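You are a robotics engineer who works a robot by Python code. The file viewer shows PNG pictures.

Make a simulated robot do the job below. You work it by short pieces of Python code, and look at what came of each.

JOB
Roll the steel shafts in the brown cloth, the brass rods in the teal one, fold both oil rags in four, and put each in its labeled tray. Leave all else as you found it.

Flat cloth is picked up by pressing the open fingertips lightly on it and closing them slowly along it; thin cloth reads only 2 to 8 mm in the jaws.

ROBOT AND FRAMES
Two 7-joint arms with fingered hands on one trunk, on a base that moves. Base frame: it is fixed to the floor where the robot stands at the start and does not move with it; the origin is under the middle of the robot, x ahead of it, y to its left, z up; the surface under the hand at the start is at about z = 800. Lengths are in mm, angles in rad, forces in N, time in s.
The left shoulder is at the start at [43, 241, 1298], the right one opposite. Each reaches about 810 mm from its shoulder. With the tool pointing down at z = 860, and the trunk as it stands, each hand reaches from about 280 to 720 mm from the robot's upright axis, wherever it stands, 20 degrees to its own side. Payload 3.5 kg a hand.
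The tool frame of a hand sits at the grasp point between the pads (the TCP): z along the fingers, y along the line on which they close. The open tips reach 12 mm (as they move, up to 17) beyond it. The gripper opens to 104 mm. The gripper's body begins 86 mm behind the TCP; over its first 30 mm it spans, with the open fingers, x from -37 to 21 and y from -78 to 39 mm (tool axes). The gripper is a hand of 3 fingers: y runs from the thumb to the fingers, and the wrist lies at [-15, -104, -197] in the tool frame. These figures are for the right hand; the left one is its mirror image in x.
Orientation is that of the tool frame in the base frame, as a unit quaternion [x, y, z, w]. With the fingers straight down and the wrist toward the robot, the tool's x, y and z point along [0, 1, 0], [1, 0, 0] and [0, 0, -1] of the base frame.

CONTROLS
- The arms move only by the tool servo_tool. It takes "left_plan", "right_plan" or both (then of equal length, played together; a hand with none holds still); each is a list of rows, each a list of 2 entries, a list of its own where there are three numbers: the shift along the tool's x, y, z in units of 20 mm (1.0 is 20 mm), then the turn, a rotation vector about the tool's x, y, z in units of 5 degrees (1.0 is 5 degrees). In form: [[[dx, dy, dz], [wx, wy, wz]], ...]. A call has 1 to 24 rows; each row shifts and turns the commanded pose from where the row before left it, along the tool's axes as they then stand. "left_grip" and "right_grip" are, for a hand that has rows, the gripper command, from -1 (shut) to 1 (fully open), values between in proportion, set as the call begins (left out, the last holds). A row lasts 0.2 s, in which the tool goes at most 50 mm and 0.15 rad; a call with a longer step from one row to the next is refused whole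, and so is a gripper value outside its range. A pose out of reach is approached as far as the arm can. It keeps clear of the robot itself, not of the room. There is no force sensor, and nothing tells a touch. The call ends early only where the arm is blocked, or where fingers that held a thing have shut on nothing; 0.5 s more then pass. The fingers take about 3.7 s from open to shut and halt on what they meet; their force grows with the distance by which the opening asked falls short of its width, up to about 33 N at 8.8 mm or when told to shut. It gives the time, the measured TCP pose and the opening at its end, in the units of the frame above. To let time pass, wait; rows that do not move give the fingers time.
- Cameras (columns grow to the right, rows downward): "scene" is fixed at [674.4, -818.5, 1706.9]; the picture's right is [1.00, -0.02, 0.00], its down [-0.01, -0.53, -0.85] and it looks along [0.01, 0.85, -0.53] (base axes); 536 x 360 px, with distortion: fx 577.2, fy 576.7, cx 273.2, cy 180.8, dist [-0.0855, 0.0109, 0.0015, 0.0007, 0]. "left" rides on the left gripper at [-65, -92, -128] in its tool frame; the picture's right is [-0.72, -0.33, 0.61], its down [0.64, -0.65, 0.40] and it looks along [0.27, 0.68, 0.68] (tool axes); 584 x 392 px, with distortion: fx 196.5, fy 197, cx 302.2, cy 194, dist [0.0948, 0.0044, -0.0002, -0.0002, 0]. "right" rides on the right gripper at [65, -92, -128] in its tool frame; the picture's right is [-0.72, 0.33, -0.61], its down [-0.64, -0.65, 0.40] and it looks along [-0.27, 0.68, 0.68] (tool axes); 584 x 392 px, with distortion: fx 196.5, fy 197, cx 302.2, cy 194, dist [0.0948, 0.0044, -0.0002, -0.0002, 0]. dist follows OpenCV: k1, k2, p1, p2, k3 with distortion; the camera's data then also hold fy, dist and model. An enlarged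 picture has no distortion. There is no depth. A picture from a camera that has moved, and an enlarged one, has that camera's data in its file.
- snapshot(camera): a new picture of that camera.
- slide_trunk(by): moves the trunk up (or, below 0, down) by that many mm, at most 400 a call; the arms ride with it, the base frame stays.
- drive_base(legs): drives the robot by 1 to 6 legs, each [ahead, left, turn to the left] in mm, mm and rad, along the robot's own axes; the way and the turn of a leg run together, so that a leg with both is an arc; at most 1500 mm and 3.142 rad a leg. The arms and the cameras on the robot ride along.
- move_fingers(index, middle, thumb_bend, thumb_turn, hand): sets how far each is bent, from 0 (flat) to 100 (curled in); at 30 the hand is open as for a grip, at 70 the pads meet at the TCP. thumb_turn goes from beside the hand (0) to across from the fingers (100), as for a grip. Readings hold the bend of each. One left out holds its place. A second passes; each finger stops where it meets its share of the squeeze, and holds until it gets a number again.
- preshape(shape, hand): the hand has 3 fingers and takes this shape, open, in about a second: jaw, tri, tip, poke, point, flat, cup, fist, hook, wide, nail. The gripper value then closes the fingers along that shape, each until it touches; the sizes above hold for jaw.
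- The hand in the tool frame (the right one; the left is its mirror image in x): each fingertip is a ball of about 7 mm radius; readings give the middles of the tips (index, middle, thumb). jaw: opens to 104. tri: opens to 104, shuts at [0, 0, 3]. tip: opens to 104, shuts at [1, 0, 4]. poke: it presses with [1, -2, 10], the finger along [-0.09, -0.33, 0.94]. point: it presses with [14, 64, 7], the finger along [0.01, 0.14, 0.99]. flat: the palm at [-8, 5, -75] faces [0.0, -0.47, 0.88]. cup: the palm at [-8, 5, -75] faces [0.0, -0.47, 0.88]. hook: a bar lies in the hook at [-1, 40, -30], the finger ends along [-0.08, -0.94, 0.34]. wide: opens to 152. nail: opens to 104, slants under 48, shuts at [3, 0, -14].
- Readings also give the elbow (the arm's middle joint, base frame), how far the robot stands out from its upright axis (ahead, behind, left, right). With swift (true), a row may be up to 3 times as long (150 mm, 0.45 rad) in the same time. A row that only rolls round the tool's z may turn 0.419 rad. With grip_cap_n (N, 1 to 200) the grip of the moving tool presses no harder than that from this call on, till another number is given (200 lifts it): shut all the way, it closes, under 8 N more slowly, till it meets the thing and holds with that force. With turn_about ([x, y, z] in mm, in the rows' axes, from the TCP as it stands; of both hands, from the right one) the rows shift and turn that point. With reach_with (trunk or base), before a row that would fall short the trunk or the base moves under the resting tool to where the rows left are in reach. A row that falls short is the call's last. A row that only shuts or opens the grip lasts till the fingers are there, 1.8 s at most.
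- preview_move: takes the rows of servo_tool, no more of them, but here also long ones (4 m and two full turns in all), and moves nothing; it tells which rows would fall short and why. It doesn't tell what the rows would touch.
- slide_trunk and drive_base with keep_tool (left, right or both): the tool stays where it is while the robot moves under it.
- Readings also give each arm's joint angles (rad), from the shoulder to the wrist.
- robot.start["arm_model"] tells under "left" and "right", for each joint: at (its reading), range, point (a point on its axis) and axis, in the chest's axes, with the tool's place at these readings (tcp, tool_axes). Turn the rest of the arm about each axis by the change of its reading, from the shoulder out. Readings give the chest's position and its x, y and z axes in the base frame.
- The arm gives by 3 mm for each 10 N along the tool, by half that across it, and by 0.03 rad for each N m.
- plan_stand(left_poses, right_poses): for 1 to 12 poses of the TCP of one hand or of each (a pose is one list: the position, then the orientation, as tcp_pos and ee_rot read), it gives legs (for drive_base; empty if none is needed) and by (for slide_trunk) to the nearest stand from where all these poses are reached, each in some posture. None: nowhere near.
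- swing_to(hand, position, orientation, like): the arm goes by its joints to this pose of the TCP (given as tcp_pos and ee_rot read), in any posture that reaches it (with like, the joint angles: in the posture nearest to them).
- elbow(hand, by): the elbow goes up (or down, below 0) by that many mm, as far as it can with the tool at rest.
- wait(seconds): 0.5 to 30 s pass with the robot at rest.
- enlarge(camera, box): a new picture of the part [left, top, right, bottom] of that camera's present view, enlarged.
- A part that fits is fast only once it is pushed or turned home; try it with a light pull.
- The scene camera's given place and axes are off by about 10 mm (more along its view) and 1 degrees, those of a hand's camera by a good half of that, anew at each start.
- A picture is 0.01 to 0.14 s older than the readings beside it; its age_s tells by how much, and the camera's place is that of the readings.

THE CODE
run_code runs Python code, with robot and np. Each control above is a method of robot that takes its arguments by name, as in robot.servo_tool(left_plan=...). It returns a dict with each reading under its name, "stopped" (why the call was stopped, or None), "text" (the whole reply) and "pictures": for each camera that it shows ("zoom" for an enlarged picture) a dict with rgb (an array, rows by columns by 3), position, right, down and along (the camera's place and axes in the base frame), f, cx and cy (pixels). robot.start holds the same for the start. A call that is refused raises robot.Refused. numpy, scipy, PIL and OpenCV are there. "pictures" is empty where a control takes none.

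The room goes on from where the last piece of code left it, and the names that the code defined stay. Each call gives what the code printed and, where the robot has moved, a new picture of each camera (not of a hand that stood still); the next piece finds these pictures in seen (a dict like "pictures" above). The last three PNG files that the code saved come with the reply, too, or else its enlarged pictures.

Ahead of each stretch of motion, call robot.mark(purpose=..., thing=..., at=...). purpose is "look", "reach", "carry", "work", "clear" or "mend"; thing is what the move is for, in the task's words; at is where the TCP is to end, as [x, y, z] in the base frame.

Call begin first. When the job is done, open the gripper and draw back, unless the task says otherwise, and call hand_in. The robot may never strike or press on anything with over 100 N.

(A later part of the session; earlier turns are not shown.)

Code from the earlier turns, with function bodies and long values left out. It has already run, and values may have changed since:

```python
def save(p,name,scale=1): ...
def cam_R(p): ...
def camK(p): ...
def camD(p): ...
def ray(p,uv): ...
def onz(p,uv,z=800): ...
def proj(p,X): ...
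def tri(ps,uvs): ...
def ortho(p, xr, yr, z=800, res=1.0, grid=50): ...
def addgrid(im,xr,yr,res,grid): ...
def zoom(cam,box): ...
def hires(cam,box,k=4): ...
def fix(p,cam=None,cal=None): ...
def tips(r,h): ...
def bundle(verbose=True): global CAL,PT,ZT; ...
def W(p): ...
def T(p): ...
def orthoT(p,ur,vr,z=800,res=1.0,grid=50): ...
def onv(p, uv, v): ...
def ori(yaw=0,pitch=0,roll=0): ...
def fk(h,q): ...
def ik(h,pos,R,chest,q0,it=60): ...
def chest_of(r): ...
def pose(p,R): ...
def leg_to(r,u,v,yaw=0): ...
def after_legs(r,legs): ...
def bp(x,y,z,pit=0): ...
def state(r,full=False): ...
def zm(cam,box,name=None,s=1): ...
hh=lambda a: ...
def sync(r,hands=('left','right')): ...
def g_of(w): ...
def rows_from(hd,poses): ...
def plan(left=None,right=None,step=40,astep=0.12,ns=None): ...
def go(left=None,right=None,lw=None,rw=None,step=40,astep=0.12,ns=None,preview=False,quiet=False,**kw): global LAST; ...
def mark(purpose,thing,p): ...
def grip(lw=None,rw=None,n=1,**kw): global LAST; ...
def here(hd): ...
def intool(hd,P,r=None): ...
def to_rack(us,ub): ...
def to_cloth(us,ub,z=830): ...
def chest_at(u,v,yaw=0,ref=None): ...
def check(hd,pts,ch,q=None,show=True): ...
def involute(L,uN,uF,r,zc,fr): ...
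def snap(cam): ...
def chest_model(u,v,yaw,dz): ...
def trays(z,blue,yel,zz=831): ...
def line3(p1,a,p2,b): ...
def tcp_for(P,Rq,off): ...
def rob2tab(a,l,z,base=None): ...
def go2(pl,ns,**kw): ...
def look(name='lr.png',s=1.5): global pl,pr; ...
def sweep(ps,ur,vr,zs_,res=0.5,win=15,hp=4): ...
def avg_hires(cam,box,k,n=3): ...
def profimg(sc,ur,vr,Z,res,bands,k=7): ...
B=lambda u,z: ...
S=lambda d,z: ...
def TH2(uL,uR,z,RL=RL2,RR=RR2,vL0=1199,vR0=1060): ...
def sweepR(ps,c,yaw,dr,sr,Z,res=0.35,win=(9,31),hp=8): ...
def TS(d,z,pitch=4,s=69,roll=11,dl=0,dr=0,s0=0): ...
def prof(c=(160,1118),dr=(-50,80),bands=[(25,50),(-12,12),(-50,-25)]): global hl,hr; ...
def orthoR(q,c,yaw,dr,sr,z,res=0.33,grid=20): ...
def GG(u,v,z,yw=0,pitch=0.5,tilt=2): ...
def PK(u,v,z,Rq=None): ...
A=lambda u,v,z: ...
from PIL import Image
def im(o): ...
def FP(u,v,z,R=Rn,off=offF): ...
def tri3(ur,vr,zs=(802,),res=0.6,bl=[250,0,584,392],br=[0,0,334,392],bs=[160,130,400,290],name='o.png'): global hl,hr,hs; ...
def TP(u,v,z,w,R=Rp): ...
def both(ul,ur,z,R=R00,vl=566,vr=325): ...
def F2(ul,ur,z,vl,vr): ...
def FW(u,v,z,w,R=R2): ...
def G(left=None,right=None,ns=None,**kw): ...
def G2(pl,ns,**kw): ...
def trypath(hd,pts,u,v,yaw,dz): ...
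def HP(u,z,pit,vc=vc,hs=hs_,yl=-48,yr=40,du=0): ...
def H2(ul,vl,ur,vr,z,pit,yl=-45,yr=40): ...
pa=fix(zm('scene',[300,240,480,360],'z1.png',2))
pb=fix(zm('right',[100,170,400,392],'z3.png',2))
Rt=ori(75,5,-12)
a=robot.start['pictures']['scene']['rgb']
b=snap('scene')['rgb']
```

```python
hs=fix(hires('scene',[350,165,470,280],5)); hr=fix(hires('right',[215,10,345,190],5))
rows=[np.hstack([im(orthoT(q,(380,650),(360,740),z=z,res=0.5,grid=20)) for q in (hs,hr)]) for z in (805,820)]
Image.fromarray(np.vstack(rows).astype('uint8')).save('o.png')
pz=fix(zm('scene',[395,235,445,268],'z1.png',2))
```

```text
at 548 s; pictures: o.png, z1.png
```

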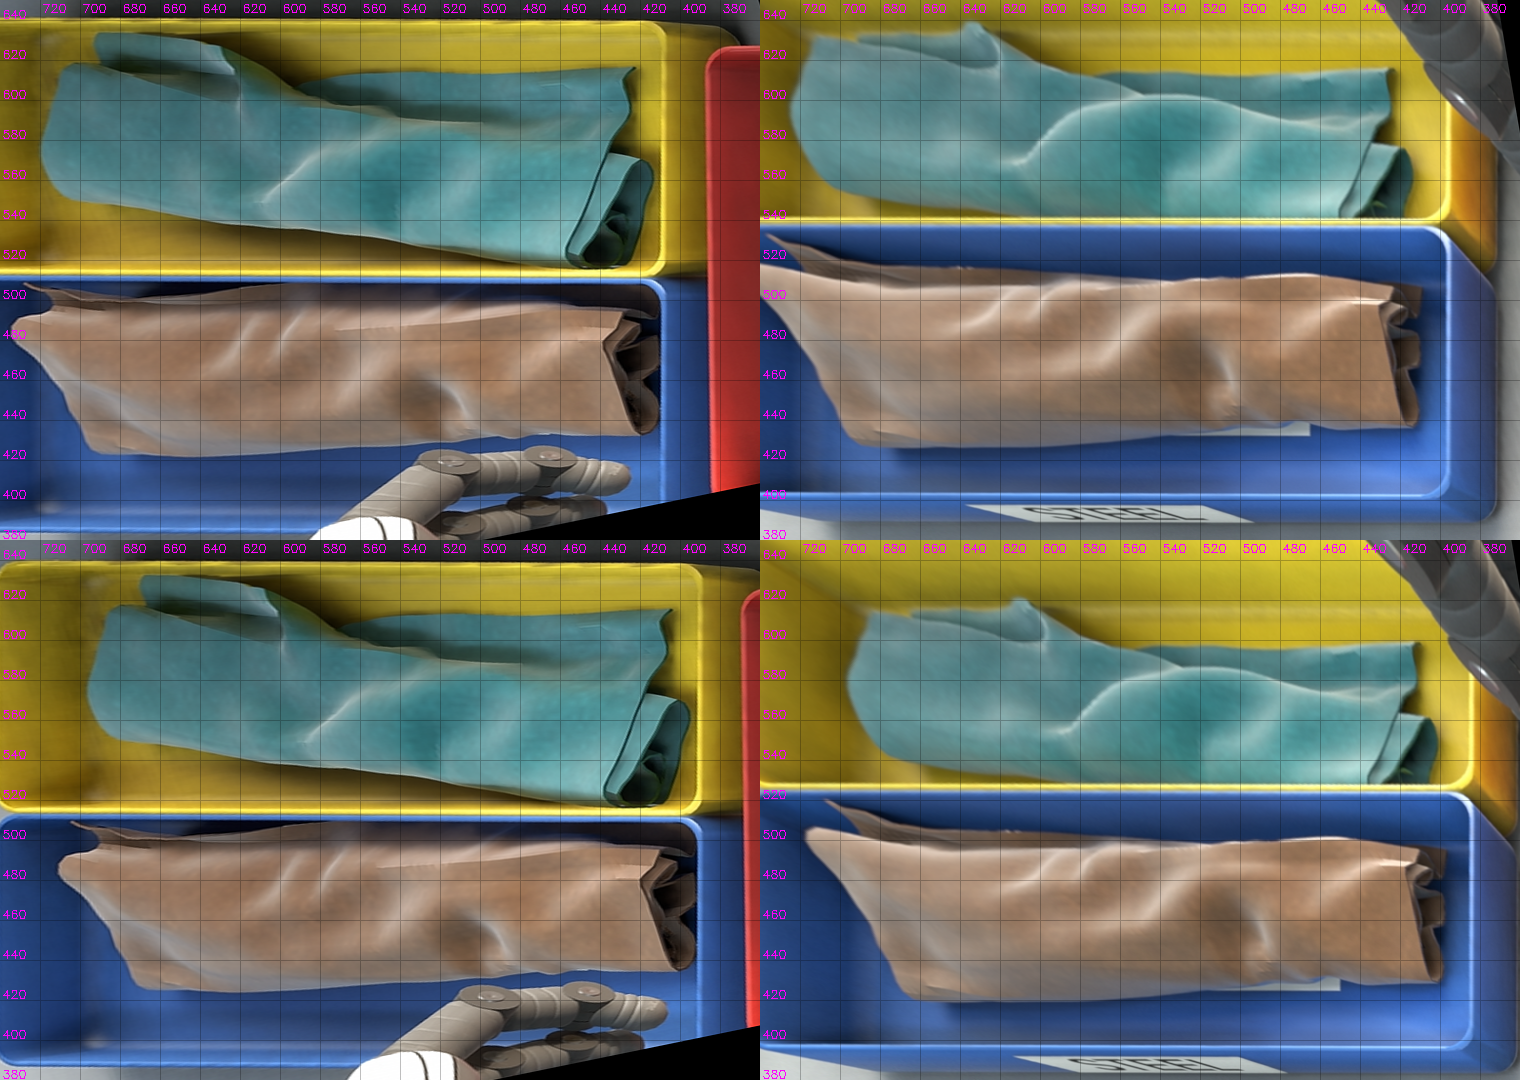

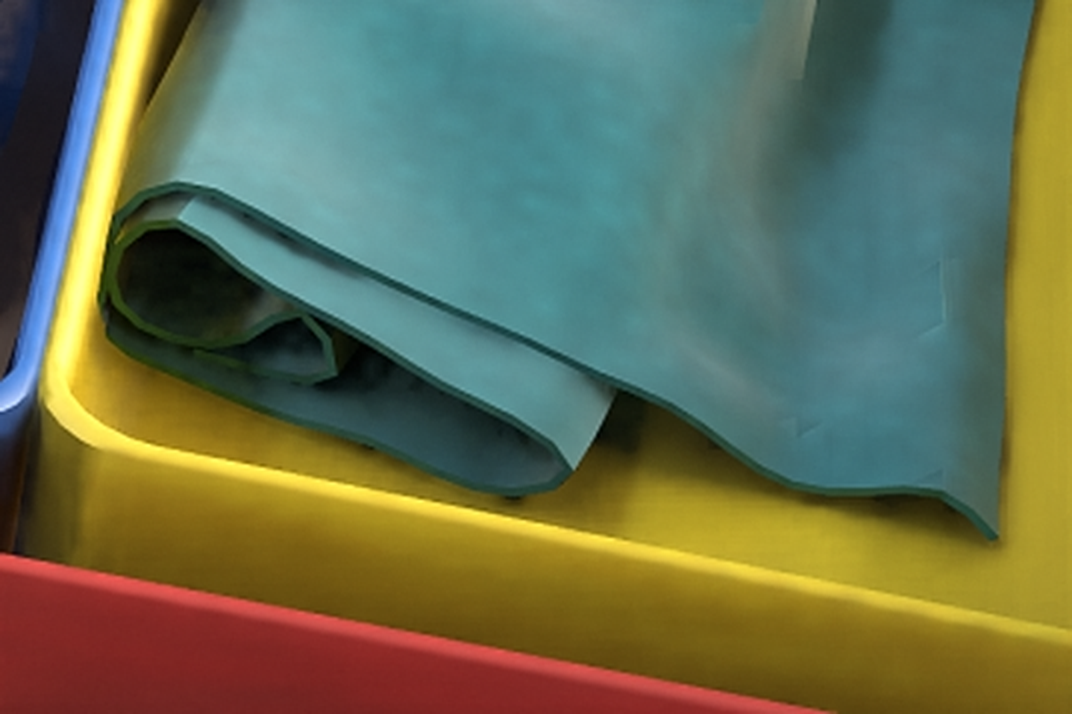

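```python
mark('clear','oil rags',A(290,290,970))
r=G2([((A(25,675,915),ori(15,0,0)),(A(290,290,970),ori(45,0,0)))],[9],lw=104,rw=104)
p1=fix(zm('scene',[300,160,490,360],'z1.png',2))
```

```text
t 550.2 stopped None base [-214.1  240. ] 34.8
left [ 24.8 675.6 914.3] ypr [14.9  0.2 -0.1] w 94.8 bend [31.0, 30.0, 35.0, 97.0] tips [[83.2, 685.2, 911.7], [78.3, 700.9, 910.8], [-32.1, 660.3, 913.1]] elbow [-342.8  761.7 1101. ]
right [289.7 290.5 970.7] ypr [44.9  0.1 -0.1] w 98.4 bend [31.0, 30.0, 33.0, 97.0] tips [[325.6, 335.7, 967.4], [339.3, 324.8, 967.4], [247.0, 248.8, 967.6]] elbow [ 219.   -58.5 1077. ]
  err {'left': [-0.2, 0.6, -0.7], 'right': [-0.3, 0.5, 0.7]}
at 550 s; pictures: scene, right, left, z1.png
```

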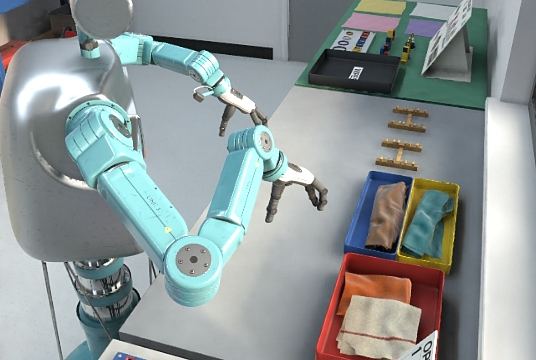

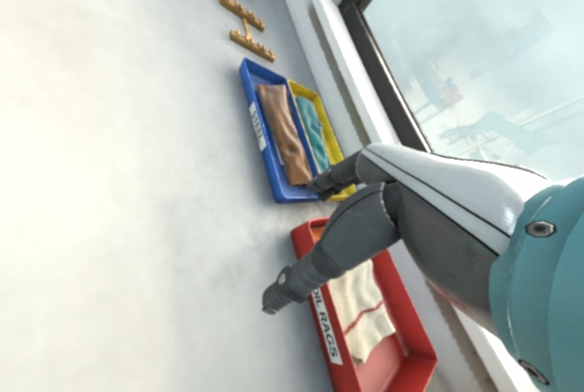

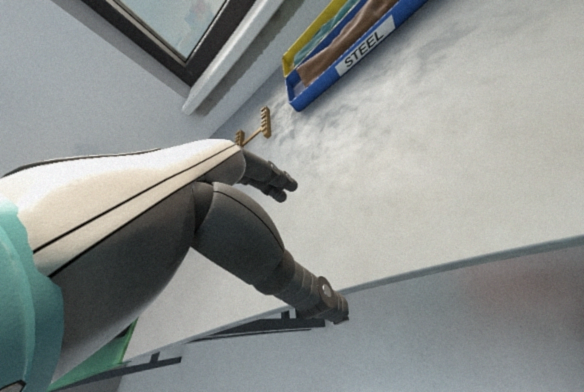

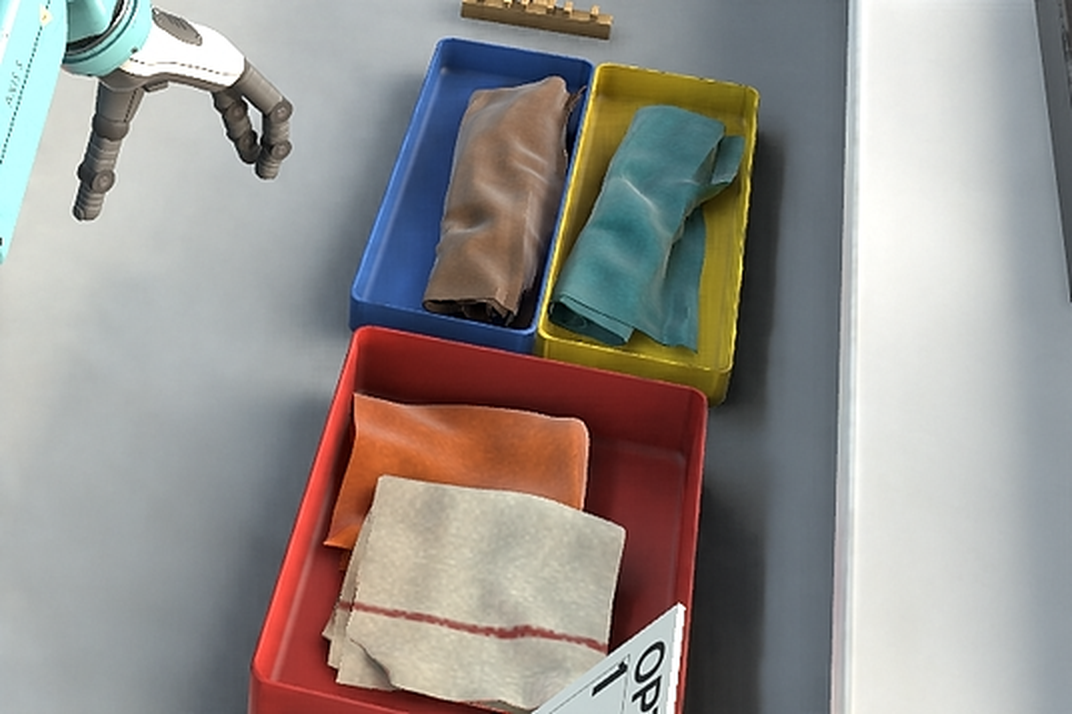

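Request:
hand_in()

```text
Handed in.
```

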